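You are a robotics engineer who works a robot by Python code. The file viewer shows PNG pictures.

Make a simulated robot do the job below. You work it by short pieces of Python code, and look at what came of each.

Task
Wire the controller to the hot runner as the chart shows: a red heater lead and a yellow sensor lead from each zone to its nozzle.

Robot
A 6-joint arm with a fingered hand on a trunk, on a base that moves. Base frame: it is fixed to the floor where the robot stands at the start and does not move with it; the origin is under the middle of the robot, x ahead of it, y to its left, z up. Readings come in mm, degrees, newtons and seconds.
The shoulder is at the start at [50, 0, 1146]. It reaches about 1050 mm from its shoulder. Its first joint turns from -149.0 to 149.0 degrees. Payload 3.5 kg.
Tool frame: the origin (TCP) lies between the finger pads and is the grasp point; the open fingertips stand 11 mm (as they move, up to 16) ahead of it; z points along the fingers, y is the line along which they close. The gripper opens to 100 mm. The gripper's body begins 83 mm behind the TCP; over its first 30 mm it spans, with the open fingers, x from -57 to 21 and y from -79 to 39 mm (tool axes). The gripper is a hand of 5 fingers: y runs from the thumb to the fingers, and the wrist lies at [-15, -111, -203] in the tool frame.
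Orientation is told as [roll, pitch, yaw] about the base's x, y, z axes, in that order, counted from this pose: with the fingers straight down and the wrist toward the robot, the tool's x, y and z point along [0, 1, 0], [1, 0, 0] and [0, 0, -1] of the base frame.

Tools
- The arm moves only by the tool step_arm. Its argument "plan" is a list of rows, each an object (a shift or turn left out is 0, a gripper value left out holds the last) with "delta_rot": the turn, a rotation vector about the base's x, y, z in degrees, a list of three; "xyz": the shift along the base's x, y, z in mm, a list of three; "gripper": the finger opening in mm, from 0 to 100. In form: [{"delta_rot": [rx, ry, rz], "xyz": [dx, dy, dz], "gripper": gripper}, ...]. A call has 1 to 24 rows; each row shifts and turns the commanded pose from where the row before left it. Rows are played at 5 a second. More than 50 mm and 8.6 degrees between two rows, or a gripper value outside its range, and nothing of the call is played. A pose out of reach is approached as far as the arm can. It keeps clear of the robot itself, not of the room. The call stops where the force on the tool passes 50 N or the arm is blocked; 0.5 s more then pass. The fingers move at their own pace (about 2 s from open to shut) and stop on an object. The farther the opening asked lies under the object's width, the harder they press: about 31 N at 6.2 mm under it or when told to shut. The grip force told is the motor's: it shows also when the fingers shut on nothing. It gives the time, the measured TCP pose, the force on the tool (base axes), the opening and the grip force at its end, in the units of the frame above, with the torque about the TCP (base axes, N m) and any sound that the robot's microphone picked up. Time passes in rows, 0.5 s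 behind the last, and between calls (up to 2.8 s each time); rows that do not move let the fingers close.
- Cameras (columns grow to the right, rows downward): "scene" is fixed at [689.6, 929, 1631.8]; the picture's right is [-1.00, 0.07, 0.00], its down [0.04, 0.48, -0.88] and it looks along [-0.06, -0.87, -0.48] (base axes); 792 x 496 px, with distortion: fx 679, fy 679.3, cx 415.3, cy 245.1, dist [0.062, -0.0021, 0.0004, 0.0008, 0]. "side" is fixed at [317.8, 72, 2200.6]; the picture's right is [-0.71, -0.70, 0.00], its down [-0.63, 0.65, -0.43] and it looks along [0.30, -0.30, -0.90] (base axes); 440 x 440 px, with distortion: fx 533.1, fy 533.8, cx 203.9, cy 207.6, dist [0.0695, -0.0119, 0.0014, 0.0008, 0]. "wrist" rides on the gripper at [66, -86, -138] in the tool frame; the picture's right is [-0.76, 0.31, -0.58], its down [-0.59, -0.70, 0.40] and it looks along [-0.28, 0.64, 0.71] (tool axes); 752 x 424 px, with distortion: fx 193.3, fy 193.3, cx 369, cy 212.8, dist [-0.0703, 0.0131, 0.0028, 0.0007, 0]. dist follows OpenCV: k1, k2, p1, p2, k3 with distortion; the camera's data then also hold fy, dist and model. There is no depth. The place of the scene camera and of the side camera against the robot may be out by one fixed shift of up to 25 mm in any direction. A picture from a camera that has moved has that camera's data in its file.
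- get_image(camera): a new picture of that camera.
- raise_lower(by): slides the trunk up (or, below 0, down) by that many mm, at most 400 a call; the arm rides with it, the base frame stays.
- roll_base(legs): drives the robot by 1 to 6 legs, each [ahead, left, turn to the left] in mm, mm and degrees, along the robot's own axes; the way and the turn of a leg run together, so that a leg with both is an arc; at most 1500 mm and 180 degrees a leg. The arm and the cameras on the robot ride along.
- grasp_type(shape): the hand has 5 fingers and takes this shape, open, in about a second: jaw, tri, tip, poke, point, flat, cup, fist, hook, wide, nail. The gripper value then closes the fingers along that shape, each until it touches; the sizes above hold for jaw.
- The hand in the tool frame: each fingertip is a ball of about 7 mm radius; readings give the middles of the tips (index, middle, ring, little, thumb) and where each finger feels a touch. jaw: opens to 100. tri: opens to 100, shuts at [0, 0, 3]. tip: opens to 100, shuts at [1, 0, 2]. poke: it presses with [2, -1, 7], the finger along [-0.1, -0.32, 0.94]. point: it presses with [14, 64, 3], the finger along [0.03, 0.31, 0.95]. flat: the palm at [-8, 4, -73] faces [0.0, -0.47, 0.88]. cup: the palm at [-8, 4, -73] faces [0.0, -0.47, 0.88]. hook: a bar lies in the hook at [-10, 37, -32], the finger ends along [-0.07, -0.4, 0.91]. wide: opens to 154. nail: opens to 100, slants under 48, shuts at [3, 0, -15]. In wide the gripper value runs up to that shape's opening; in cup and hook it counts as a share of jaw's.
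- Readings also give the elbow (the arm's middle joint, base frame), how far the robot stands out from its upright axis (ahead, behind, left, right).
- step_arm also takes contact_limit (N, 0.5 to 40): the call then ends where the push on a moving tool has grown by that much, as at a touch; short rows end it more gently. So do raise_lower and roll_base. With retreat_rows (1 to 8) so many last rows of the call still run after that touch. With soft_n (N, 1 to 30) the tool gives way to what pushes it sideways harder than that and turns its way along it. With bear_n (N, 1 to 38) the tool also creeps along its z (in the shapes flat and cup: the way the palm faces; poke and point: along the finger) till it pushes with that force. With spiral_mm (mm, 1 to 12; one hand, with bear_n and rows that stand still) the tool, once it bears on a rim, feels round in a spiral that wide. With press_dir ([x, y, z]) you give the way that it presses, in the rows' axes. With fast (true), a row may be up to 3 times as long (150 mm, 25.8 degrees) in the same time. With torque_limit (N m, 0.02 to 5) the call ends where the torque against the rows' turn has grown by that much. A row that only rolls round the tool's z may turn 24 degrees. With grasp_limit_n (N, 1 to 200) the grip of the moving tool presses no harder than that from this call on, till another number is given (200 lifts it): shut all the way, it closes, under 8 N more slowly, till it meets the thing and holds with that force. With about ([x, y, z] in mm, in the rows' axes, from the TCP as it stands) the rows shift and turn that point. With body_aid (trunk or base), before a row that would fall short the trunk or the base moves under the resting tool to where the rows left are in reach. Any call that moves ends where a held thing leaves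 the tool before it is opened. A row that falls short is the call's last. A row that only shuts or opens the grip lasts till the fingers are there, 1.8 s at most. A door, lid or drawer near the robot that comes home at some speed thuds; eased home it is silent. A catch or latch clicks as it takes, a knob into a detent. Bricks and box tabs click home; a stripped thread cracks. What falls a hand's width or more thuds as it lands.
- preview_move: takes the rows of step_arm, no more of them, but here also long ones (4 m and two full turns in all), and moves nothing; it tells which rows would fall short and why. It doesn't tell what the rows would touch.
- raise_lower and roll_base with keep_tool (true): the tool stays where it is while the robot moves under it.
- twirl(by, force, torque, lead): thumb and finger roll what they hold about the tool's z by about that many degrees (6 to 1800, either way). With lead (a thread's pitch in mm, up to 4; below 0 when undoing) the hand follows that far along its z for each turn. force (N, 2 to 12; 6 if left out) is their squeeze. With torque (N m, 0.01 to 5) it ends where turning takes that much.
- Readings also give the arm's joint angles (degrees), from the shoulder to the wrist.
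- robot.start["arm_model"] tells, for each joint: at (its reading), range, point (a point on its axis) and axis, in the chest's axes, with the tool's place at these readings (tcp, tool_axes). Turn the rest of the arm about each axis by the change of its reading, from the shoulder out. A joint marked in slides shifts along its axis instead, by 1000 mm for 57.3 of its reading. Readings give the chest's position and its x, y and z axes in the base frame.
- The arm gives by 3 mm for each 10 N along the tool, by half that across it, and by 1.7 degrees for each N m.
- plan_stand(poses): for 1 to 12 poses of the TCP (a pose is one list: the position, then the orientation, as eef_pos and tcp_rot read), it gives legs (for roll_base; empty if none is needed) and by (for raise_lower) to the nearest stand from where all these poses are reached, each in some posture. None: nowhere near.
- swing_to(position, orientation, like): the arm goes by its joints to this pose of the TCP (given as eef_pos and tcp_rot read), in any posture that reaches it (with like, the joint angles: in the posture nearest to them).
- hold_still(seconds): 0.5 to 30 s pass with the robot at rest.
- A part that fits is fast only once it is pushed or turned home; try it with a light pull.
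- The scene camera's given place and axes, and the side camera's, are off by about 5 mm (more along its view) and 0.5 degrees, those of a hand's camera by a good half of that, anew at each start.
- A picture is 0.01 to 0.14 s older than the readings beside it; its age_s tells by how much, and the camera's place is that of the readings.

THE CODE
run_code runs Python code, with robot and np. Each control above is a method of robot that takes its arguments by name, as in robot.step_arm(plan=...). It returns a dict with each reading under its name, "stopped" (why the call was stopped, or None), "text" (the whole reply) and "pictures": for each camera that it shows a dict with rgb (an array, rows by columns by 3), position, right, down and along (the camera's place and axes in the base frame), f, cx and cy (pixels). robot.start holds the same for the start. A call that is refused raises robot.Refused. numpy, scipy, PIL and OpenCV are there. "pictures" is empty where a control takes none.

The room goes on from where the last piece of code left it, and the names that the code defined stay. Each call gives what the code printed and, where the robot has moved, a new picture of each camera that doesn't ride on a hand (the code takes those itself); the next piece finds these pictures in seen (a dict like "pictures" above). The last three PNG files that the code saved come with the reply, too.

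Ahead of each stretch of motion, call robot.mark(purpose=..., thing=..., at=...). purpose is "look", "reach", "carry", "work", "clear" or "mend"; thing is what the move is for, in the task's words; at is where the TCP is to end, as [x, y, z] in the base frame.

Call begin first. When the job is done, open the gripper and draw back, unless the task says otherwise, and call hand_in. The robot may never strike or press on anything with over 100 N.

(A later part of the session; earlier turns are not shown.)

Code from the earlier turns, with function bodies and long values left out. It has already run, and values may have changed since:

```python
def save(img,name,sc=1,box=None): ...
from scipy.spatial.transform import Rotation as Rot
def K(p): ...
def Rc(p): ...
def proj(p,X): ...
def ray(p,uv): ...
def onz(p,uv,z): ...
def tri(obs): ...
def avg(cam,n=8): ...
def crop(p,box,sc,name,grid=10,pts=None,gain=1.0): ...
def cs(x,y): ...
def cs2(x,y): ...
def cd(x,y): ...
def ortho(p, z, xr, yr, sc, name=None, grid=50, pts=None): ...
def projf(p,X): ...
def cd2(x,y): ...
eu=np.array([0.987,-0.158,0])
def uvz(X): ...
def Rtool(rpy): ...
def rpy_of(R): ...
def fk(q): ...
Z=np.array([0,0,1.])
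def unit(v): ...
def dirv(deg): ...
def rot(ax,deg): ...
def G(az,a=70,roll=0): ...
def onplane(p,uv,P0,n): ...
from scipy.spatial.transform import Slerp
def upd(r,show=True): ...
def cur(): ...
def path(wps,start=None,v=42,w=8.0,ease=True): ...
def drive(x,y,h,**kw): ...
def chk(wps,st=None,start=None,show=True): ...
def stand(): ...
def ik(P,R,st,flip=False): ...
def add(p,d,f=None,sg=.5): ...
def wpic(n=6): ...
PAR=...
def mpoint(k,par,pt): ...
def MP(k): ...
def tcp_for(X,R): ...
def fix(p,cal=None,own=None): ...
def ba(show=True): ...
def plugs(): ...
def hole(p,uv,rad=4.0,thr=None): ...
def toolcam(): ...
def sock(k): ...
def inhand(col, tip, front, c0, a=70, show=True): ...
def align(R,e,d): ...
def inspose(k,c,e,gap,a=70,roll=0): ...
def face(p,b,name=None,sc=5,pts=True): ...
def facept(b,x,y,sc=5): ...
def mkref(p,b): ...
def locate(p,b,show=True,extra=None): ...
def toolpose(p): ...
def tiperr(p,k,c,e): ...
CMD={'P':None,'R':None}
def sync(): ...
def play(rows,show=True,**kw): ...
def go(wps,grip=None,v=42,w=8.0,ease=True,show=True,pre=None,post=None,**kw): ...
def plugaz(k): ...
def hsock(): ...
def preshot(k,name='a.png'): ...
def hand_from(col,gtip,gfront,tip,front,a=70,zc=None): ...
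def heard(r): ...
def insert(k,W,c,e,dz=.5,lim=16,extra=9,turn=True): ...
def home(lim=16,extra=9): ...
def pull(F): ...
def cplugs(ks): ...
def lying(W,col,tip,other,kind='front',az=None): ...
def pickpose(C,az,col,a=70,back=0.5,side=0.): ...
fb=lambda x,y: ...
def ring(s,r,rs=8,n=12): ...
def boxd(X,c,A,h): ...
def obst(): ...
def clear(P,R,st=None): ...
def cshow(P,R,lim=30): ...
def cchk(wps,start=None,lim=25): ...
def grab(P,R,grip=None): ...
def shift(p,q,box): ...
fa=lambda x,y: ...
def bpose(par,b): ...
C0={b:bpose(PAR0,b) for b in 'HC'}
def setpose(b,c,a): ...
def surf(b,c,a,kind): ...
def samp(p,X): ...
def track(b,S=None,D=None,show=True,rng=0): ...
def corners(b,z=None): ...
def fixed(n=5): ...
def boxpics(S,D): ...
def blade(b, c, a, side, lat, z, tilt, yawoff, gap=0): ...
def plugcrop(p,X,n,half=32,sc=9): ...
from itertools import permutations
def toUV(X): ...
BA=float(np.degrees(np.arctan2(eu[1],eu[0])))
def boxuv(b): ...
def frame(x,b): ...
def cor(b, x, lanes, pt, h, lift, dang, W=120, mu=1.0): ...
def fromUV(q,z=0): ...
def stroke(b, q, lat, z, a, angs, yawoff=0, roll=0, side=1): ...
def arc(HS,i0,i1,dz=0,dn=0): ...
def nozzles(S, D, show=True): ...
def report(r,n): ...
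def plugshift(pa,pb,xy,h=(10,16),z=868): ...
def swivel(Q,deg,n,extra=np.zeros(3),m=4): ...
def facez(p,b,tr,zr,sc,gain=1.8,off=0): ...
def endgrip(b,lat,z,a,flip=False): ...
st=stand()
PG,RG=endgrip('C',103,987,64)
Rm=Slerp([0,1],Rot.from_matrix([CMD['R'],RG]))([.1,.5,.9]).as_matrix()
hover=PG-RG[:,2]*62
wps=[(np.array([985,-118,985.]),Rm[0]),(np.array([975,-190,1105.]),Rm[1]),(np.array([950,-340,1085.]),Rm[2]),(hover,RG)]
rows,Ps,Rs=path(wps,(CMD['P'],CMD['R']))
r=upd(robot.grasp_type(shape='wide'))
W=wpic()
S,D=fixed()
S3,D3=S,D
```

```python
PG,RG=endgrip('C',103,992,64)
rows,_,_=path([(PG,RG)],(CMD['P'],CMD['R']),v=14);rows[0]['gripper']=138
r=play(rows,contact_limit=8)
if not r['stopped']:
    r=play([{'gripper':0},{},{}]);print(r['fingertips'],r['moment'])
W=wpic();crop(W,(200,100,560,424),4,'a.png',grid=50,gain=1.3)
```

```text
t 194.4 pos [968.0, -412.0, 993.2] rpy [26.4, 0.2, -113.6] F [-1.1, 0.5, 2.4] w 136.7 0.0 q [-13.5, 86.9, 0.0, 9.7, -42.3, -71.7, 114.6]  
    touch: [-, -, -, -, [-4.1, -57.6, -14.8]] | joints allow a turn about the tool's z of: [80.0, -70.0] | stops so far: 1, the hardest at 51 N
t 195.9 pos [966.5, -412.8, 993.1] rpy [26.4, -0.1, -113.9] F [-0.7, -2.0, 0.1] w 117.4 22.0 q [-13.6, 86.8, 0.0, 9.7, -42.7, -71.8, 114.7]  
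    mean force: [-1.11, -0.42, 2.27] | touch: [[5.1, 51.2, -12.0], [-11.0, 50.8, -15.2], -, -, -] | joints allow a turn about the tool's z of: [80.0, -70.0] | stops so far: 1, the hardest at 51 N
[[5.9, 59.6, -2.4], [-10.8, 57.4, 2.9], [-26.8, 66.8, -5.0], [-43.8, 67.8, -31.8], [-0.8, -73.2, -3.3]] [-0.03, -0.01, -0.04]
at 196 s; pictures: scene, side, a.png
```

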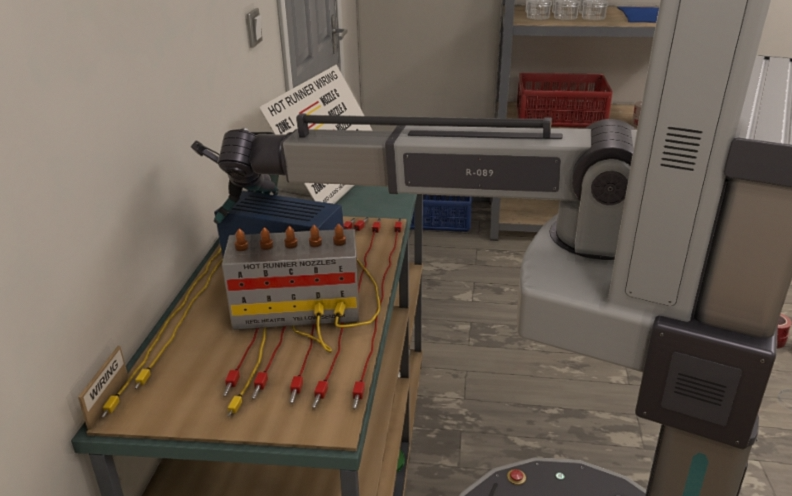

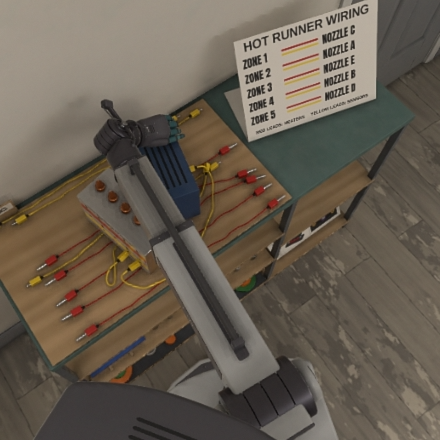

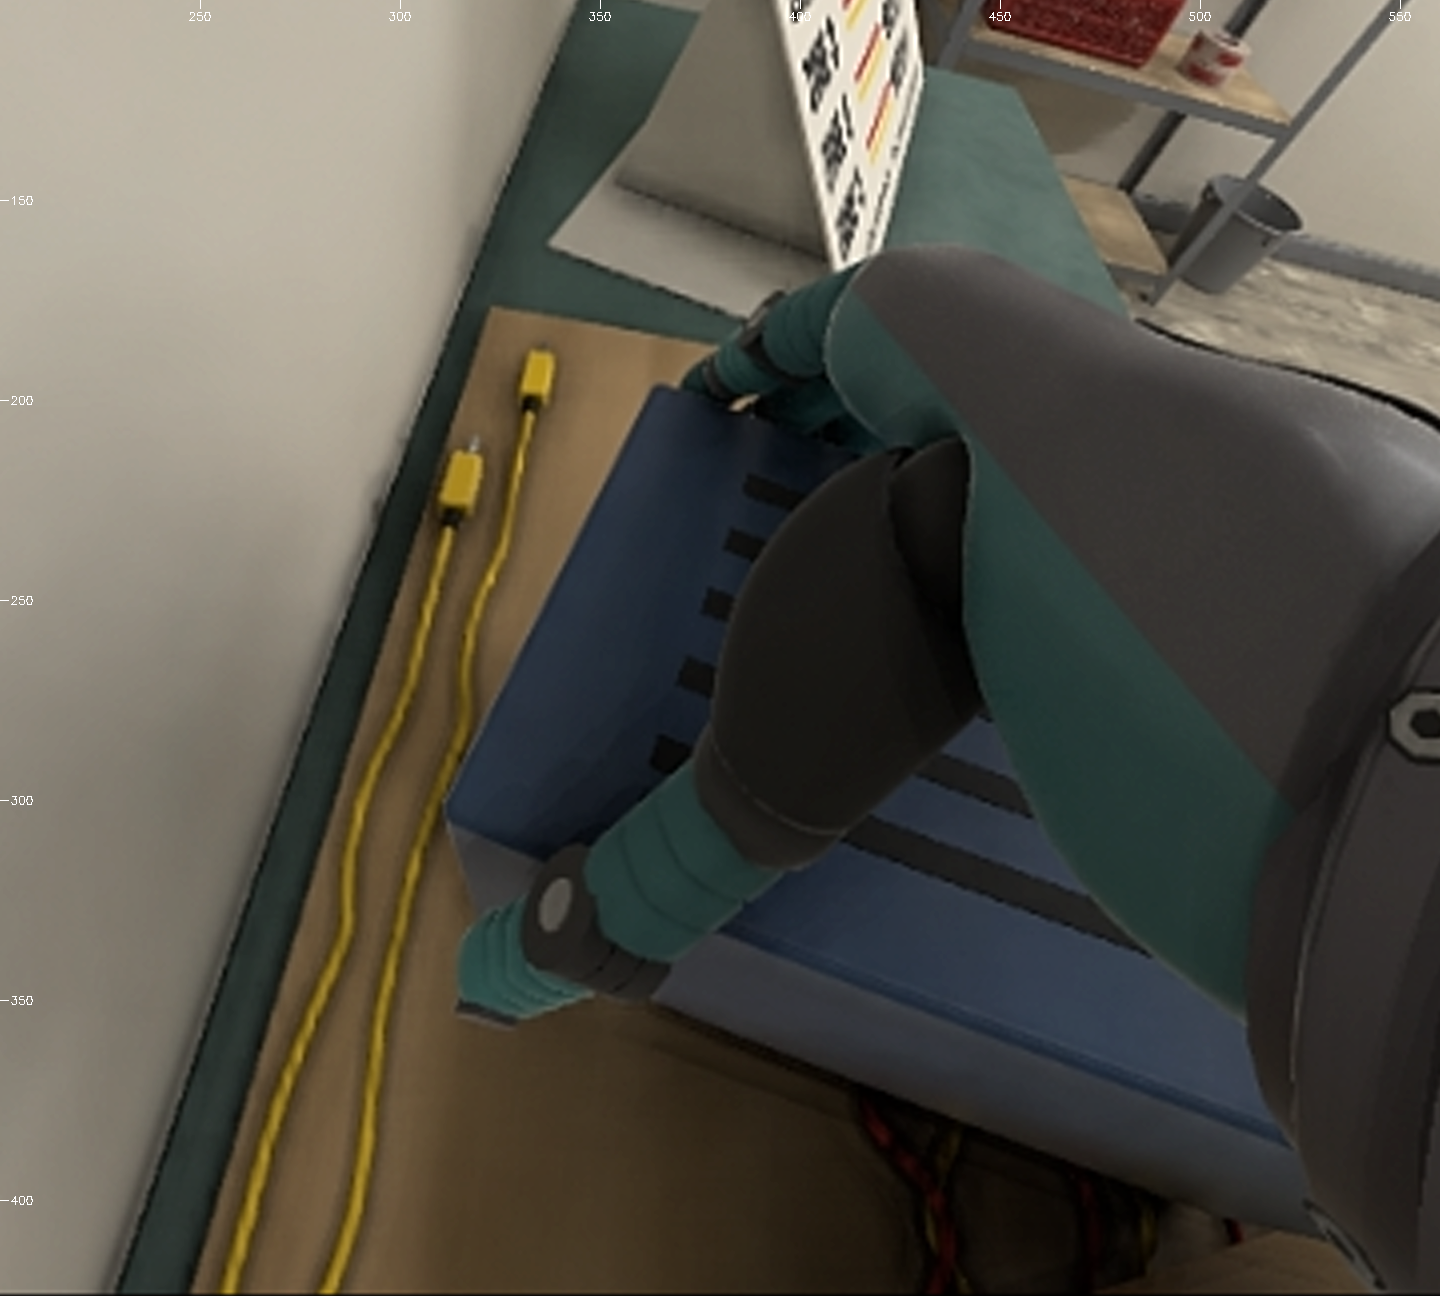

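```python
robot.mark(purpose='work',thing='controller, far end eased up and swung over the pinned leads',at=(PG+dirv(70)*45).tolist())
r=play([{'xyz':(-RG[:,2]*2.5).tolist()}]*4+[{},{},{}]);print(r['fingertips'],r['moment'],np.array(r['mean force'])@RG)
```

```text
t 197.7 pos [965.6, -413.3, 995.1] rpy [26.2, -0.6, -113.9] F [-1.1, -5.9, -10.0] w 105.4 31.3 q [-13.7, 87.0, 0.0, 9.5, -43.1, -72.0, 114.6]  
    mean force: [0.46, -5.07, -10.37] | touch: [[6.4, 50.0, -8.9], [-10.8, 50.9, -13.5], [-28.7, 50.1, -27.1], [-47.4, 50.0, -35.8], [-0.9, -59.2, -8.7]] | joints allow a turn about the tool's z of: [80.0, -70.0] | stops so far: 1, the hardest at 51 N
[[5.5, 57.2, -1.1], [-10.9, 53.9, 4.2], [-28.0, 62.9, -2.7], [-43.9, 64.5, -28.8], [-0.3, -62.7, 0.0]] [-0.35, 0.0, 0.07] [-2.3  4.4 10.4]
at 198 s; pictures: scene, side
```

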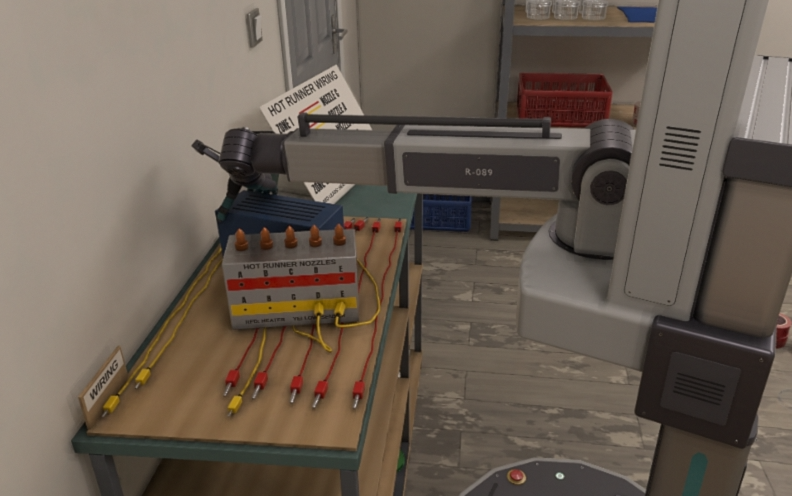

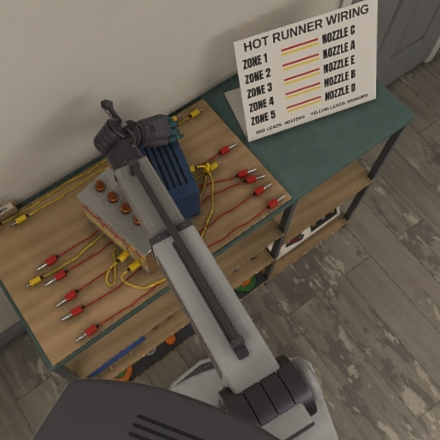

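```python
print(CMD['P'])
for k in range(2):
    r=play([{'xyz':(-RG[:,2]*1.8).tolist()}]*3+[{},{},{}]);F=np.array(r['mean force']);print(r['fingertips'],r['moment'],F@RG,CMD['P'])
    if F@RG[:,2]<14 or F@RG[:,2]>34: break
W=wpic();crop(W,(200,100,560,424),4,'a.png',grid=50,gain=1.3)
S,D=fixed();print(shift(S3,S,(212,205,235,232)),shift(S3,S,(300,200,345,228)))
```

```text
[ 964.1 -408.8 1001. ]
t 199.4 pos [965.1, -411.3, 996.9] rpy [26.1, -0.3, -113.4] F [0.0, -4.7, -16.4] w 102.6 31.6 q [-13.6, 87.3, 0.0, 9.4, -42.6, -72.0, 113.9]  
    mean force: [1.97, -6.2, -17.0] | touch: [[6.3, 50.6, -8.1], [-11.5, 50.3, -14.2], [-28.7, 51.3, -25.5], [-46.8, 50.8, -35.2], [-0.8, -58.9, -8.1]] | joints allow a turn about the tool's z of: [80.0, -70.0] | stops so far: 1, the hardest at 51 N
[[6.1, 57.7, -1.3], [-11.3, 56.5, 4.5], [-28.0, 62.9, -2.7], [-43.4, 62.4, -27.6], [-0.5, -61.4, 1.2]] [-0.19, -0.05, 0.34] [-3.6  4.9 17.2] [ 962.  -407.8 1005.8]
t 200.7 pos [963.2, -410.4, 1000.1] rpy [26.2, -0.3, -113.5] F [1.6, -4.6, -22.9] w 101.9 30.5 q [-13.7, 87.6, 0.0, 9.2, -42.6, -72.2, 113.9]  
    mean force: [1.48, -5.21, -23.05] | touch: [[5.6, 51.2, -7.7], [-12.1, 50.8, -14.5], [-29.8, 51.5, -24.6], [-46.7, 50.5, -33.6], [-0.5, -59.3, -7.5]] | joints allow a turn about the tool's z of: [80.0, -70.0] | stops so far: 1, the hardest at 51 N
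[[6.1, 57.7, -1.3], [-11.3, 56.5, 4.5], [-28.4, 64.3, -3.1], [-43.4, 62.4, -27.6], [-0.5, -61.4, 1.2]] [-0.26, -0.06, 0.29] [-7.   4.2 22.2] [ 959.8 -406.9 1010.7]
([1.0499999523162842, -1.9700000286102295], 0.97) ([0.12999999523162842, 0.44999998807907104], 0.943)
at 201 s; pictures: scene, side, a.png
```

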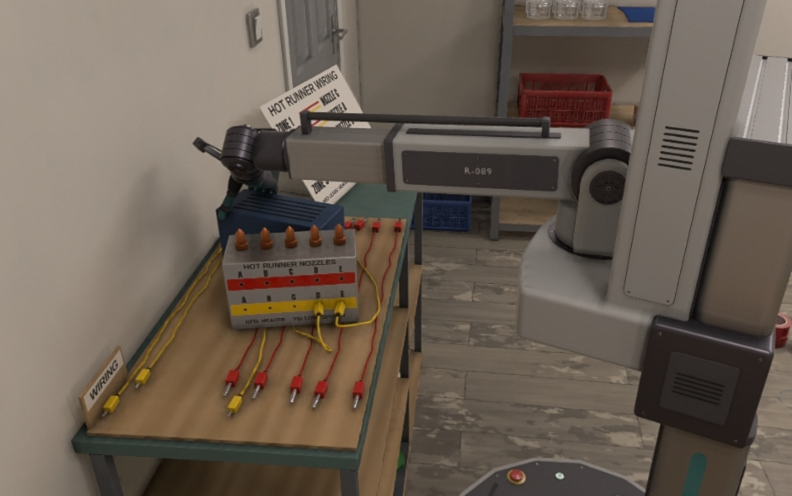

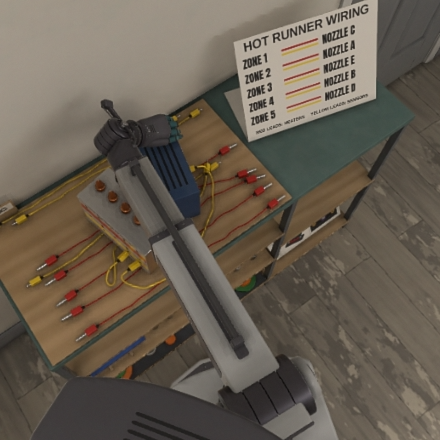

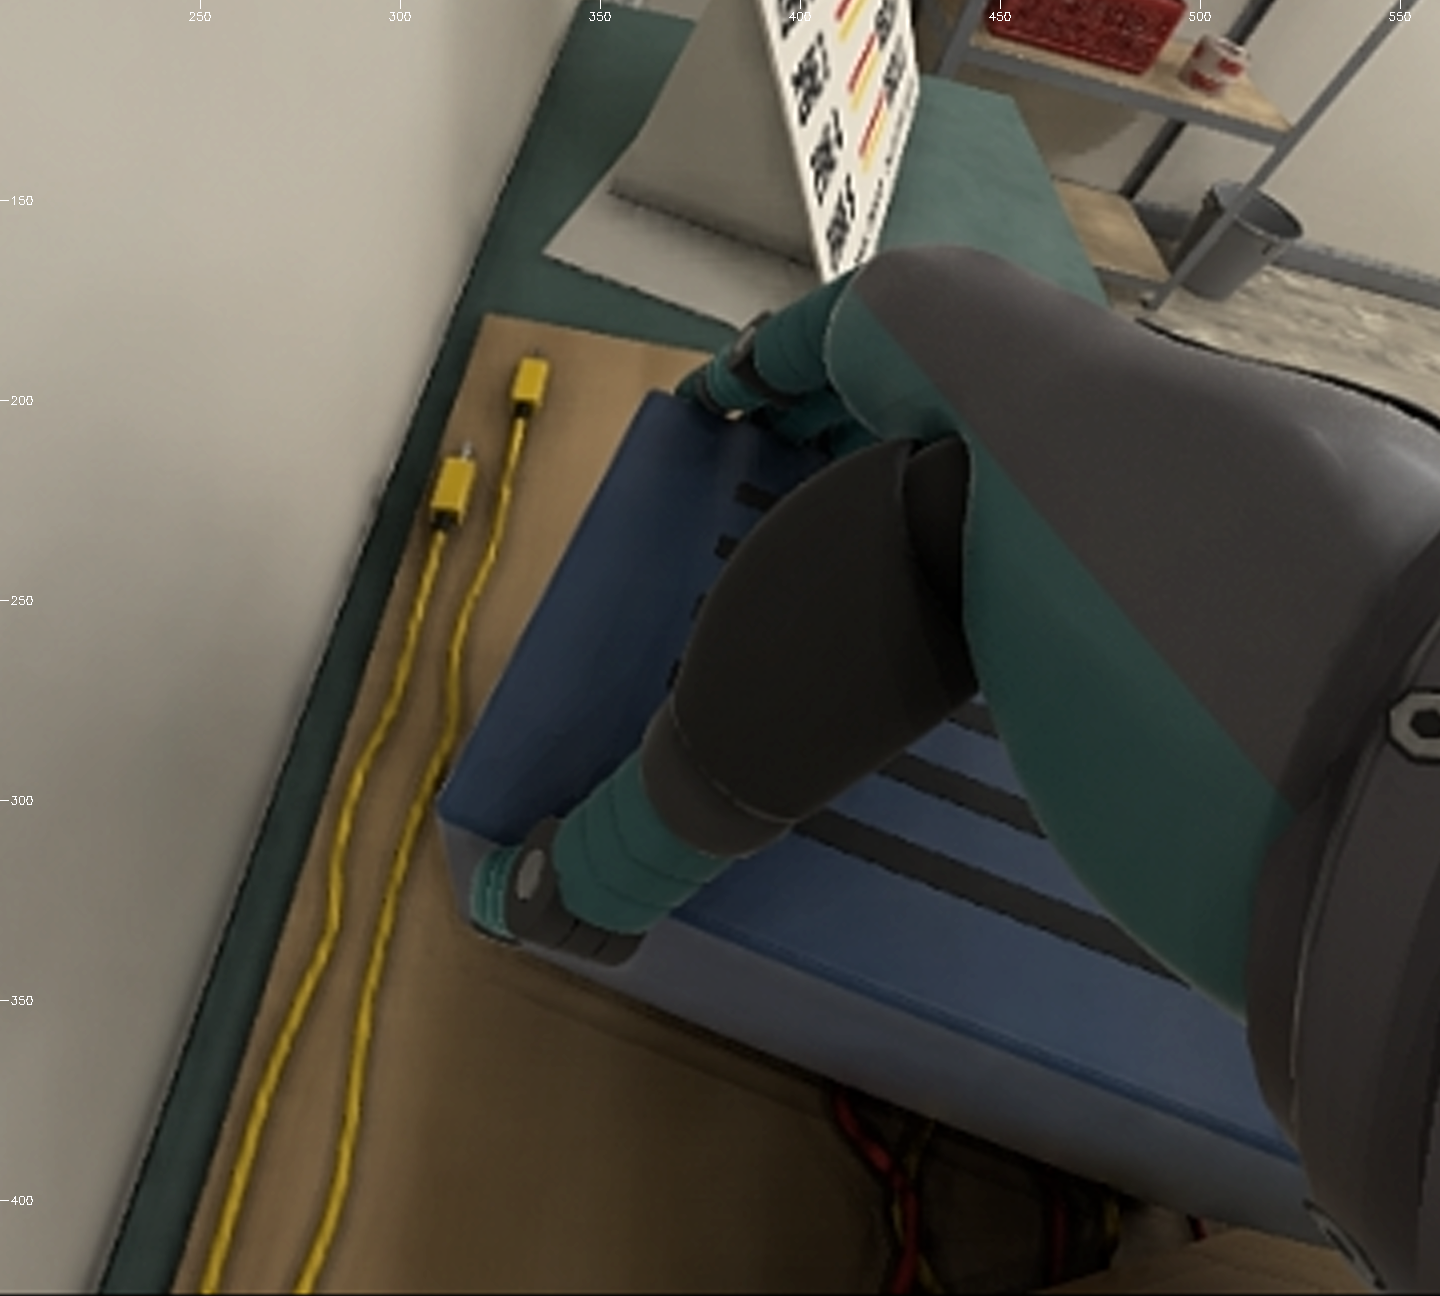

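```python
tC=unit(RG[:,2]*[1,1,0]);up=unit(Z-tC*.7)
for k in range(3):
    r=play([{'xyz':(up*2.).tolist()}]*3+[{},{},{}]);F=np.array(r['mean force']);print('lift %.1f toward near %.1f side %.1f'%(-F[2],F@tC,F@RG[:,1]),r['moment'],CMD['P'])
    if r['stopped'] or np.linalg.norm(F)>37 or np.linalg.norm(F)<18 or r['eef_pos'][2]>1008.5: break
W=wpic();crop(W,(200,100,560,424),4,'a.png',grid=50,gain=1.3)
S,D=fixed();print(shift(S3,S,(212,205,235,232)),shift(S3,S,(300,200,345,228)));crop(S,(195,165,375,315),7,'b.png',gain=1.3,pts=proj(fix(S),corners('C')))
```

```text
t 202.2 pos [957.1, -408.2, 1011.2] rpy [26.4, -0.2, -113.7] F [-2.0, -2.7, -23.0] w 102.2 31.2 q [-13.7, 88.5, 0.0, 8.9, -42.4, -72.9, 113.6]  
    mean force: [-0.94, -3.69, -22.03] | touch: [[5.1, 51.3, -7.0], [-12.5, 50.7, -13.3], [-30.9, 51.0, -22.1], -, [-2.0, -58.5, -7.6]] | joints allow a turn about the tool's z of: [80.0, -70.0] | stops so far: 1, the hardest at 51 N
lift 22.0 toward near 0.6 side 3.8 [-0.26, -0.19, 0.16] [ 956.7 -405.5 1015.6]
([2.5799999237060547, -4.360000133514404], 0.956) ([0.3700000047683716, -0.15000000596046448], 0.861)
at 202 s; pictures: scene, side, a.png, b.png
```

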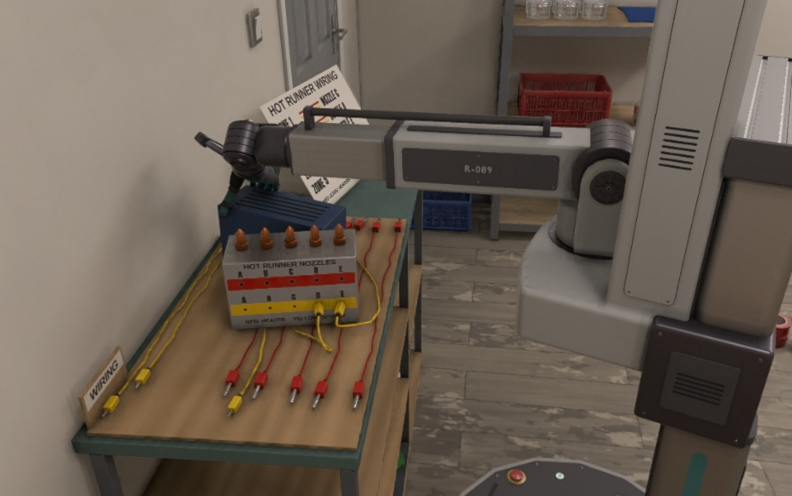

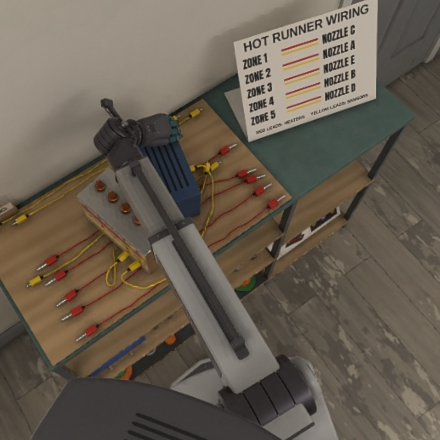

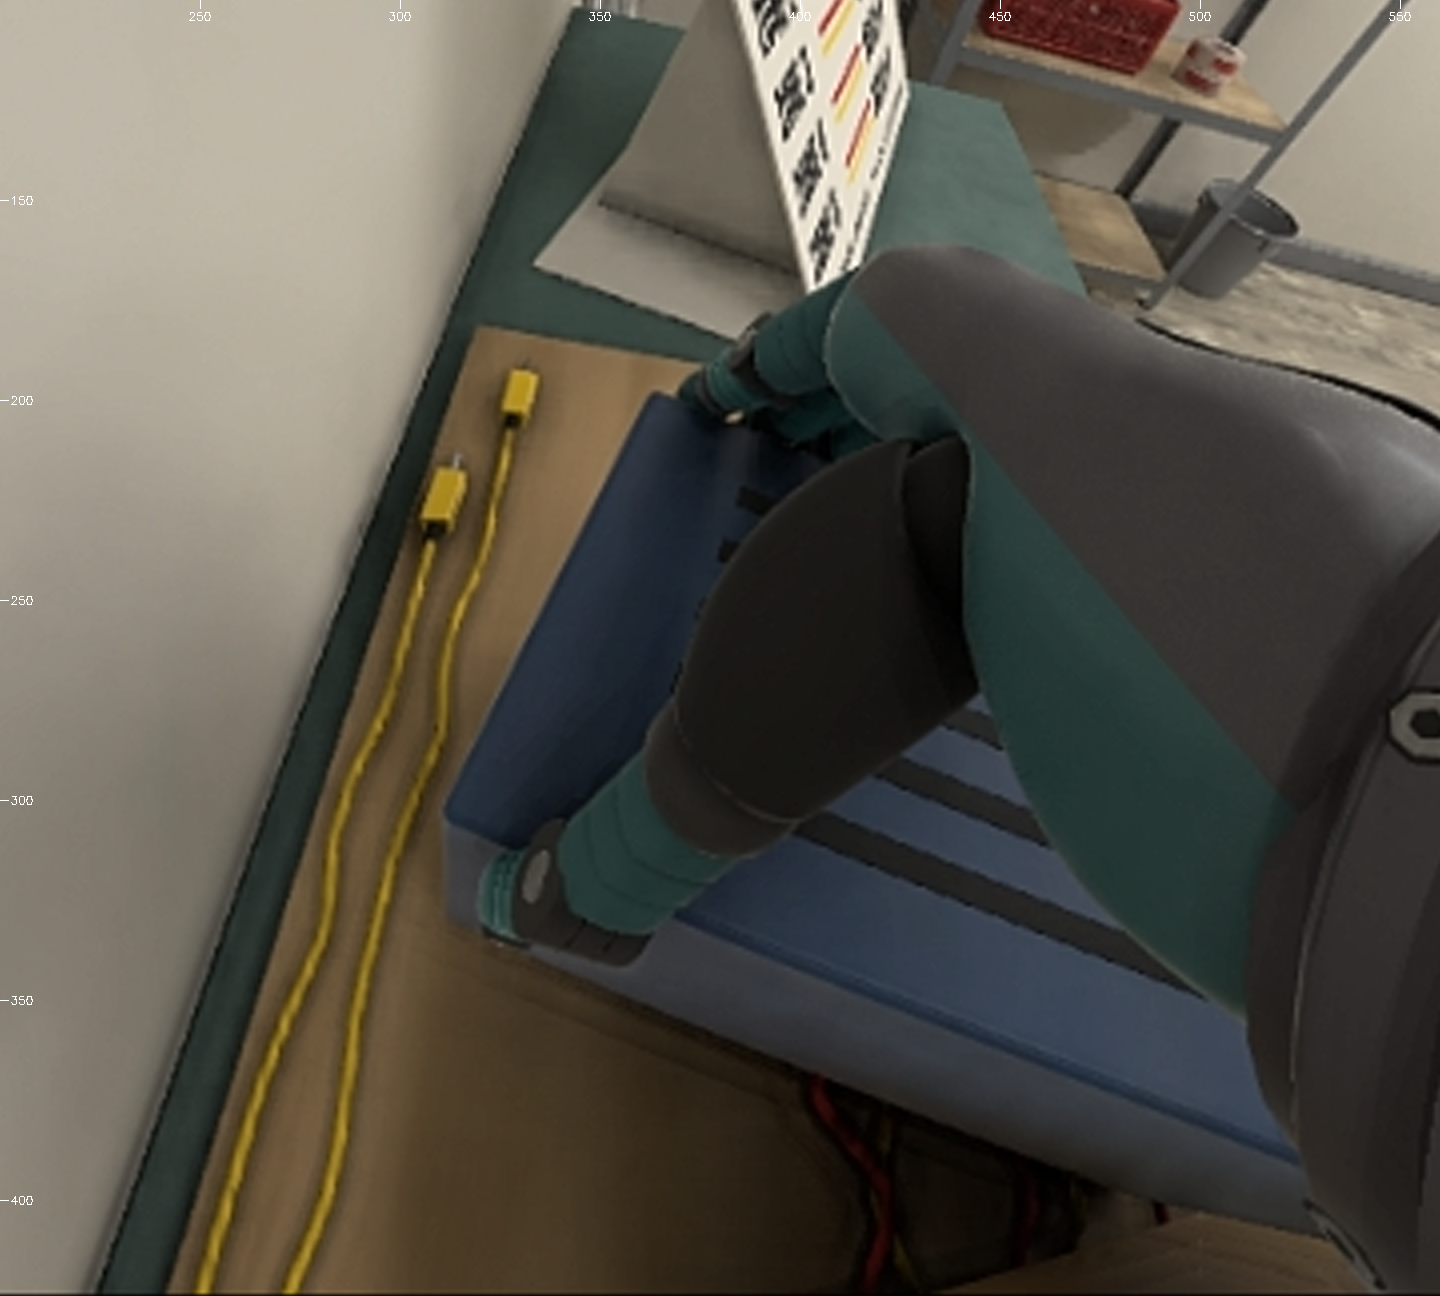

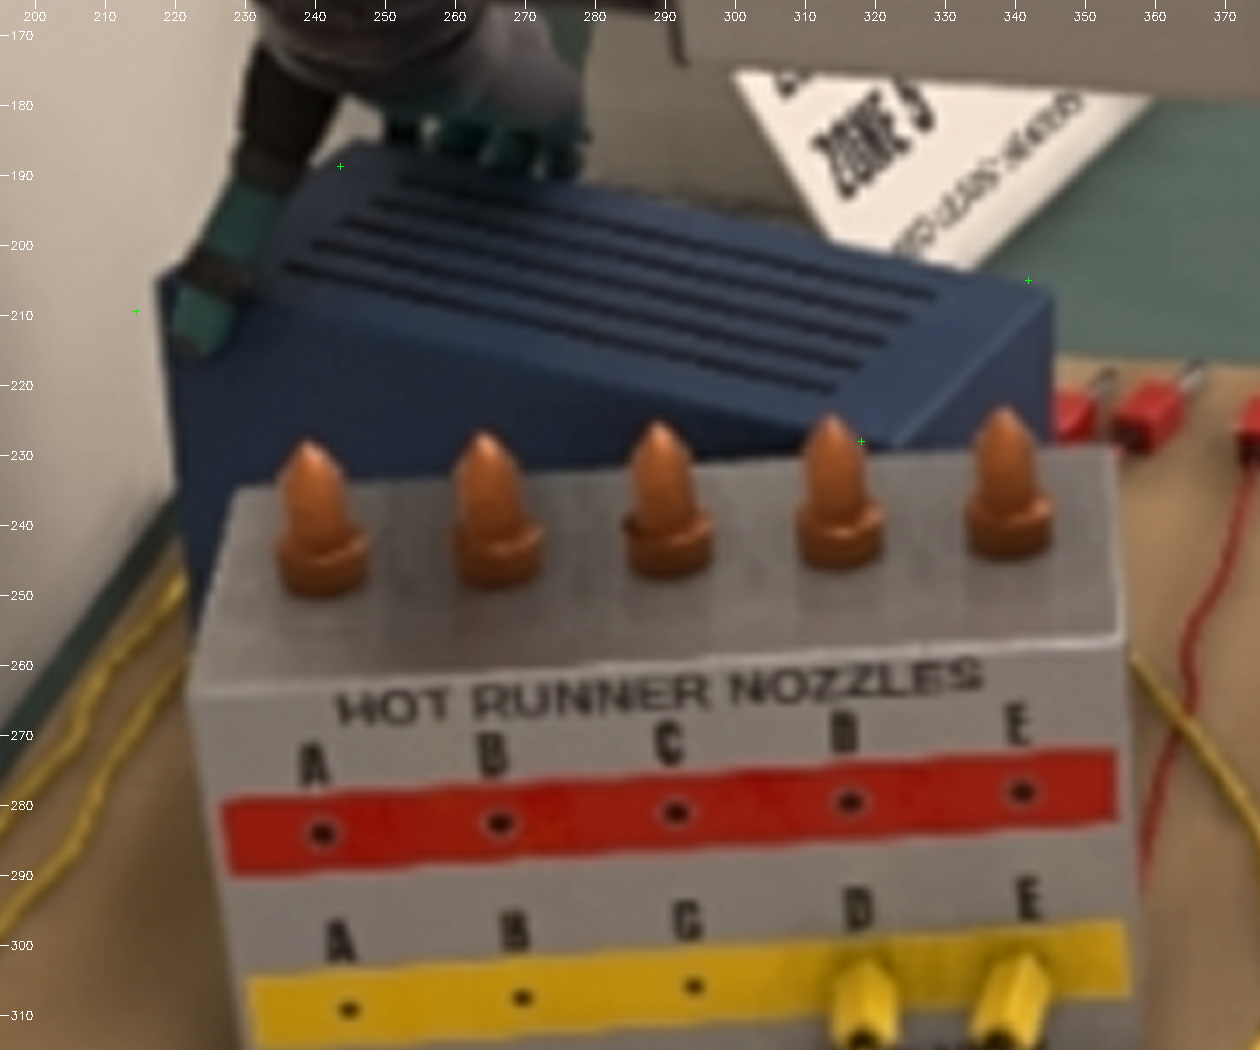

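```python
H0=boxuv('H');Cc0=boxuv('C');print(H0,Cc0)
# lane u and v of the straight lead's boot ends, on each side
LANE=dict(R1=(915.8,-4.2+125,923,-283-118.5),Y3=(900,-7+190,888,-274-65.5),R2=(866,-14+138,863,-267.5-137),Y4=(848,-17+222,840,-261-84.5),R3=(813.6,-23.6+154,814,-254-152),R4=(759.6,-34.3+171,757,None))
PAIR={'1C':(0,2),'2A':(1,0),'3E':(2,4),'4B':(3,1),'5D':(4,3)}
def turn(x,q,th): 
    f=np.radians(th);M=np.array([[np.cos(f),-np.sin(f)],[np.sin(f),np.cos(f)]]);return np.r_[q+M@(x[:2]-q),x[2]+th]
def edge(x,b,u,s=1):
    c,t,n=frame(x,b);o=c+n*54.25*s;k=(u-o[0])/t[0];return o[1]+k*t[1],k
def marg(xh,xc,L,pr):
    uh,vh,uc,vc=LANE[L];zi,hi=PAIR[pr];out,dz=(66.5,101.6) if L[0]=='R' else (50.5,46)
    v,k=edge(xh,'H',uh);mh=vh-v-np.linalg.norm([out,dz,k-(2-hi)*45.25])
    if L=='R4':
        vb,_=edge(xh,'H',uc,-1);c,t,n=frame(xc,'C');cor_=c+n*54.25-t*118.5;boot=c+n*(54.25+out)+t*(zi-2)*45.25
        av=540-(vh-vb);mc=av-np.hypot(np.linalg.norm(cor_-[uc,vb])+np.linalg.norm(boot-cor_),dz)
    else:
        v,k=edge(xc,'C',uc);mc=v-vc-np.linalg.norm([out,dz,k-(zi-2)*45.25])
    return mh,mc
def gap(xh,xc):
    ch,th,nh=frame(xh,'H');cc,tc,nc=frame(xc,'C')
    g1=min(-((cc-nc*54.25+tc*s*118.5)-ch)@nh-54.25 for s in (-1,));g2=-((ch-nh*54.25+th*118.5)-cc)@nc-54.25
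    return min(g1,g2)
def best(xh,xc):
    res=[]
    for pm in permutations(PAIR,4):
        m=[marg(xh,xc,L,p) for L,p in zip(('R1','R2','R3','R4'),pm)];res.append((np.min(m),pm,np.round(m).astype(int).tolist()))
    res.sort(key=lambda a:-a[0]);ry=[]
    for pm in permutations(PAIR,2):
        m=[marg(xh,xc,L,p) for L,p in zip(('Y3','Y4'),pm)];ry.append((np.min(m),pm,np.round(m).astype(int).tolist()))
    ry.sort(key=lambda a:-a[0]);return res[0],ry[0]
C0uv={b:np.r_[toUV(C0[b][0]),C0[b][1]-BA-(90 if b=='H' else -90)] for b in 'HC'}
def show(xh,xc):
    a,y=best(xh,xc);print('  H',xh.round(),'C',xc.round(),'moved %.0f %.0f gap %.0f'%(np.linalg.norm(xh[:2]-C0uv['H'][:2]),np.linalg.norm(xc[:2]-C0uv['C'][:2]),gap(xh,xc)),a[1],a[2],y[1],y[2])
for tc in (8,12,16,20):
    for th in (0,-5,-10):
        print(tc,th,end='');show(turn(H0,np.array([760,-90]),th),turn(Cc0,np.array([812,-215]),tc))
# free optimum, any walk
from scipy.optimize import differential_evolution
def cost(x,pm):
    xh,xc=x[:3],x[3:];m=[marg(xh,xc,L,p) for L,p in zip(('R1','R2','R3','R4','Y3','Y4'),pm)]
    return -np.min(m)+3*max(0,3-gap(xh,xc))+3*sum(max(0,np.linalg.norm(z[:2]-C0uv[b][:2])-42)+max(0,abs(z[2]-C0uv[b][2])-26) for z,b in((xh,'H'),(xc,'C')))
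for pm in (('4B','2A','3E','1C','2A','1C'),('2A','4B','3E','1C','2A','1C'),('4B','2A','1C','3E','2A','1C'),('2A','4B','1C','3E','2A','1C')):
    o=differential_evolution(cost,[(820,890),(-95,-25),(-15,25),(875,950),(-240,-180),(-25,10)],args=(pm,),seed=1,maxiter=60,popsize=12,tol=1e-3);print(pm,round(-o.fun,1),end='');show(o.x[:3],o.x[3:])
```

```text
[856.3 -70.5  11.5] [ 920.9 -225.8  -14.9]
8 0  H [856. -70.  11.] C [ 921. -211.   -7.] moved 15 15 gap 7 ('4B', '2A', '3E', '1C') [[0, 9], [-3, 25], [20, -5], [22, 47]] ('2A', '1C') [[113, 8], [153, 20]]
8 -5  H [858. -79.   6.] C [ 921. -211.   -7.] moved 24 15 gap 4 ('4B', '2A', '3E', '1C') [[16, 9], [4, 25], [28, -5], [20, 47]] ('2A', '1C') [[123, 8], [162, 20]]
8 -10  H [858. -88.   1.] C [ 921. -211.   -7.] moved 33 15 gap -1 ('4B', '2A', '3E', '1C') [[30, 9], [11, 25], [34, -5], [17, 48]] ('2A', '1C') [[132, 8], [170, 20]]
12 0  H [856. -70.  11.] C [ 921. -203.   -3.] moved 15 22 gap 6 ('4B', '2A', '3E', '1C') [[0, 16], [-3, 28], [20, -6], [22, 46]] ('2A', '1C') [[113, 14], [153, 23]]
12 -5  H [858. -79.   6.] C [ 921. -203.   -3.] moved 24 22 gap 3 ('4B', '2A', '3E', '1C') [[16, 16], [4, 28], [28, -6], [20, 46]] ('2A', '1C') [[123, 14], [162, 23]]
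12 -10  H [858. -88.   1.] C [ 921. -203.   -3.] moved 33 22 gap -0 ('4B', '2A', '3E', '1C') [[30, 16], [11, 28], [34, -6], [17, 46]] ('2A', '1C') [[132, 14], [170, 23]]
16 0  H [856. -70.  11.] C [ 920. -195.    1.] moved 15 30 gap 6 ('2A', '4B', '3E', '1C') [[1, 22], [13, -5], [20, -7], [22, 44]] ('2A', '1C') [[113, 20], [153, 25]]
16 -5  H [858. -79.   6.] C [ 920. -195.    1.] moved 24 30 gap 3 ('2A', '4B', '3E', '1C') [[14, 22], [22, -5], [28, -7], [20, 44]] ('2A', '1C') [[123, 20], [162, 25]]
16 -10  H [858. -88.   1.] C [ 920. -195.    1.] moved 33 30 gap 0 ('2A', '4B', '3E', '1C') [[27, 22], [30, -5], [34, -7], [17, 45]] ('2A', '1C') [[132, 20], [170, 25]]
20 0  H [856. -70.  11.] C [ 918. -188.    5.] moved 15 37 gap 6 ('2A', '4B', '3E', '1C') [[1, 30], [13, -4], [20, -9], [22, 43]] ('2A', '1C') [[113, 25], [153, 27]]
20 -5  H [858. -79.   6.] C [ 918. -188.    5.] moved 24 37 gap 4 ('2A', '4B', '3E', '1C') [[14, 30], [22, -4], [28, -9], [20, 43]] ('2A', '1C') [[123, 25], [162, 27]]
20 -10  H [858. -88.   1.] C [ 918. -188.    5.] moved 33 37 gap -11 ('2A', '4B', '3E', '1C') [[27, 30], [30, -4], [34, -9], [17, 43]] ('2A', '1C') [[132, 25], [170, 27]]
('4B', '2A', '3E', '1C', '2A', '1C') 15.1  H [833. -80.   0.] C [ 893. -191.    0.] moved 33 42 gap 3 ('4B', '2A', '3E', '1C') [[19, 34], [15, 37], [15, 15], [21, 58]] ('3E', '2A') [[36, 26], [129, 31]]
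('2A', '4B', '3E', '1C', '2A', '1C') 16.0  H [840. -77.   1.] C [ 895. -190.    0.] moved 26 42 gap 3 ('2A', '4B', '3E', '1C') [[20, 16], [23, 17], [16, 16], [16, 59]] ('3E', '2A') [[38, 27], [121, 32]]
('4B', '2A', '1C', '3E', '2A', '1C') 14.0  H [820. -71.  -7.] C [ 902. -194.   -7.] moved 38 35 gap 3 ('4B', '2A', '1C', '3E') [[20, 28], [14, 39], [23, 47], [21, 14]] ('3E', '1C') [[32, 24], [153, 28]]
('2A', '4B', '1C', '3E', '2A', '1C') 17.9  H [824. -66.  -6.] C [ 903. -186.   -6.] moved 32 41 gap 3 ('2A', '4B', '1C', '3E') [[20, 18], [18, 23], [18, 53], [18, 18]] ('3E', '1C') [[27, 31], [148, 36]]
at 202 s; pictures: none, as the robot has not moved
```

```python
for pm in (('4B','2A','3E','1C','2A','1C'),('2A','4B','3E','1C','2A','1C'),('4B','2A','3E','1C','1C','2A')):
  for q in ((760,-90),(760,-55),(760,-125)):
    f=lambda x:cost(np.r_[turn(H0,np.array(q),x[0]),x[1:]],pm)
    o=differential_evolution(f,[(-25,0),(875,950),(-240,-180),(-25,10)],seed=1,maxiter=60,popsize=12,tol=1e-3);xh=turn(H0,np.array(q),o.x[0]);xc=o.x[1:]
    print(pm,q,round(-o.fun,1),'H',xh.round(),'C',xc.round(),[np.round(marg(xh,xc,L,p)).astype(int).tolist() for L,p in zip(('R1','R2','R3','R4','Y3','Y4'),pm)])
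```

```text
('4B', '2A', '3E', '1C', '2A', '1C') (760, -90) 9.1 H [858. -85.   3.] C [ 888. -195.    3.] [[27, 31], [9, 31], [33, 9], [18, 49], [130, 9], [168, 14]]
('4B', '2A', '3E', '1C', '2A', '1C') (760, -55) 9.8 H [853. -83.   4.] C [ 888. -195.    3.] [[22, 32], [10, 31], [29, 10], [20, 49], [130, 10], [166, 15]]
('4B', '2A', '3E', '1C', '2A', '1C') (760, -125) 7.5 H [864. -87.   2.] C [ 889. -197.    2.] [[30, 29], [7, 29], [36, 7], [14, 48], [128, 7], [168, 13]]
('2A', '4B', '3E', '1C', '2A', '1C') (760, -90) 9.4 H [858. -78.   7.] C [ 888. -195.    3.] [[14, 10], [22, 12], [27, 9], [20, 49], [122, 9], [162, 14]]
('2A', '4B', '3E', '1C', '2A', '1C') (760, -55) 9.8 H [854. -82.   4.] C [ 888. -195.    3.] [[20, 10], [26, 13], [28, 10], [20, 49], [128, 10], [165, 15]]
('2A', '4B', '3E', '1C', '2A', '1C') (760, -125) 9.1 H [859. -76.   8.] C [ 887. -195.    3.] [[9, 9], [19, 12], [26, 9], [20, 48], [118, 9], [159, 14]]
('4B', '2A', '3E', '1C', '1C', '2A') (760, -90) -0.6 H [857. -73.  10.] C [ 948. -220.  -18.] [[5, -1], [-1, 30], [22, -1], [21, 50], [107, 0], [112, 18]]
('4B', '2A', '3E', '1C', '1C', '2A') (760, -55) -0.4 H [856. -73.  10.] C [ 948. -220.  -18.] [[4, 0], [0, 31], [22, 0], [21, 51], [106, 0], [112, 19]]
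('4B', '2A', '3E', '1C', '1C', '2A') (760, -125) 0.7 H [859. -75.   9.] C [ 903. -185.    7.] [[10, 38], [1, 38], [25, 1], [20, 47], [113, 1], [112, 25]]
at 202 s; pictures: none, as the robot has not moved
```

```python
Q=fromUV((814,-172),CMD['P'][2])
r=play(swivel(Q,14,9)+[{},{},{}]);F=np.array(r['mean force']);RG2=CMD['R'];tC=unit(RG2[:,2]*[1,1,0]);print('lift %.1f toward near %.1f side %.1f'%(-F[2],F@tC,F@RG2[:,1]),r['moment'],CMD['P'])
W=wpic();crop(W,(200,100,560,424),4,'a.png',grid=50,gain=1.3)
S,D=fixed();crop(S,(195,165,415,345),6,'b.png',gain=1.3);crop(D,(110,80,310,260),6,'c.png',gain=1.3)
```

```text
t 204.9 pos [978.3, -360.9, 1011.9] rpy [26.2, -0.3, -99.8] F [-1.5, -2.7, -23.8] w 102.0 31.1 q [-16.2, 88.5, 0.0, 7.7, -39.4, -65.5, 104.2]  
    mean force: [-1.28, -2.19, -23.7] | touch: [[4.4, 52.1, -4.7], [-11.9, 51.7, -12.8], [-30.5, 52.3, -20.3], [-45.3, 52.1, -27.1], [-1.9, -58.0, -5.7]] | joints allow a turn about the tool's z of: [90.0, -60.0] | stops so far: 1, the hardest at 51 N
lift 23.7 toward near -0.9 side 2.4 [-0.24, -0.13, 0.14] [ 977.2 -358.6 1015.6]
at 205 s; pictures: scene, side, a.png, b.png, c.png
```

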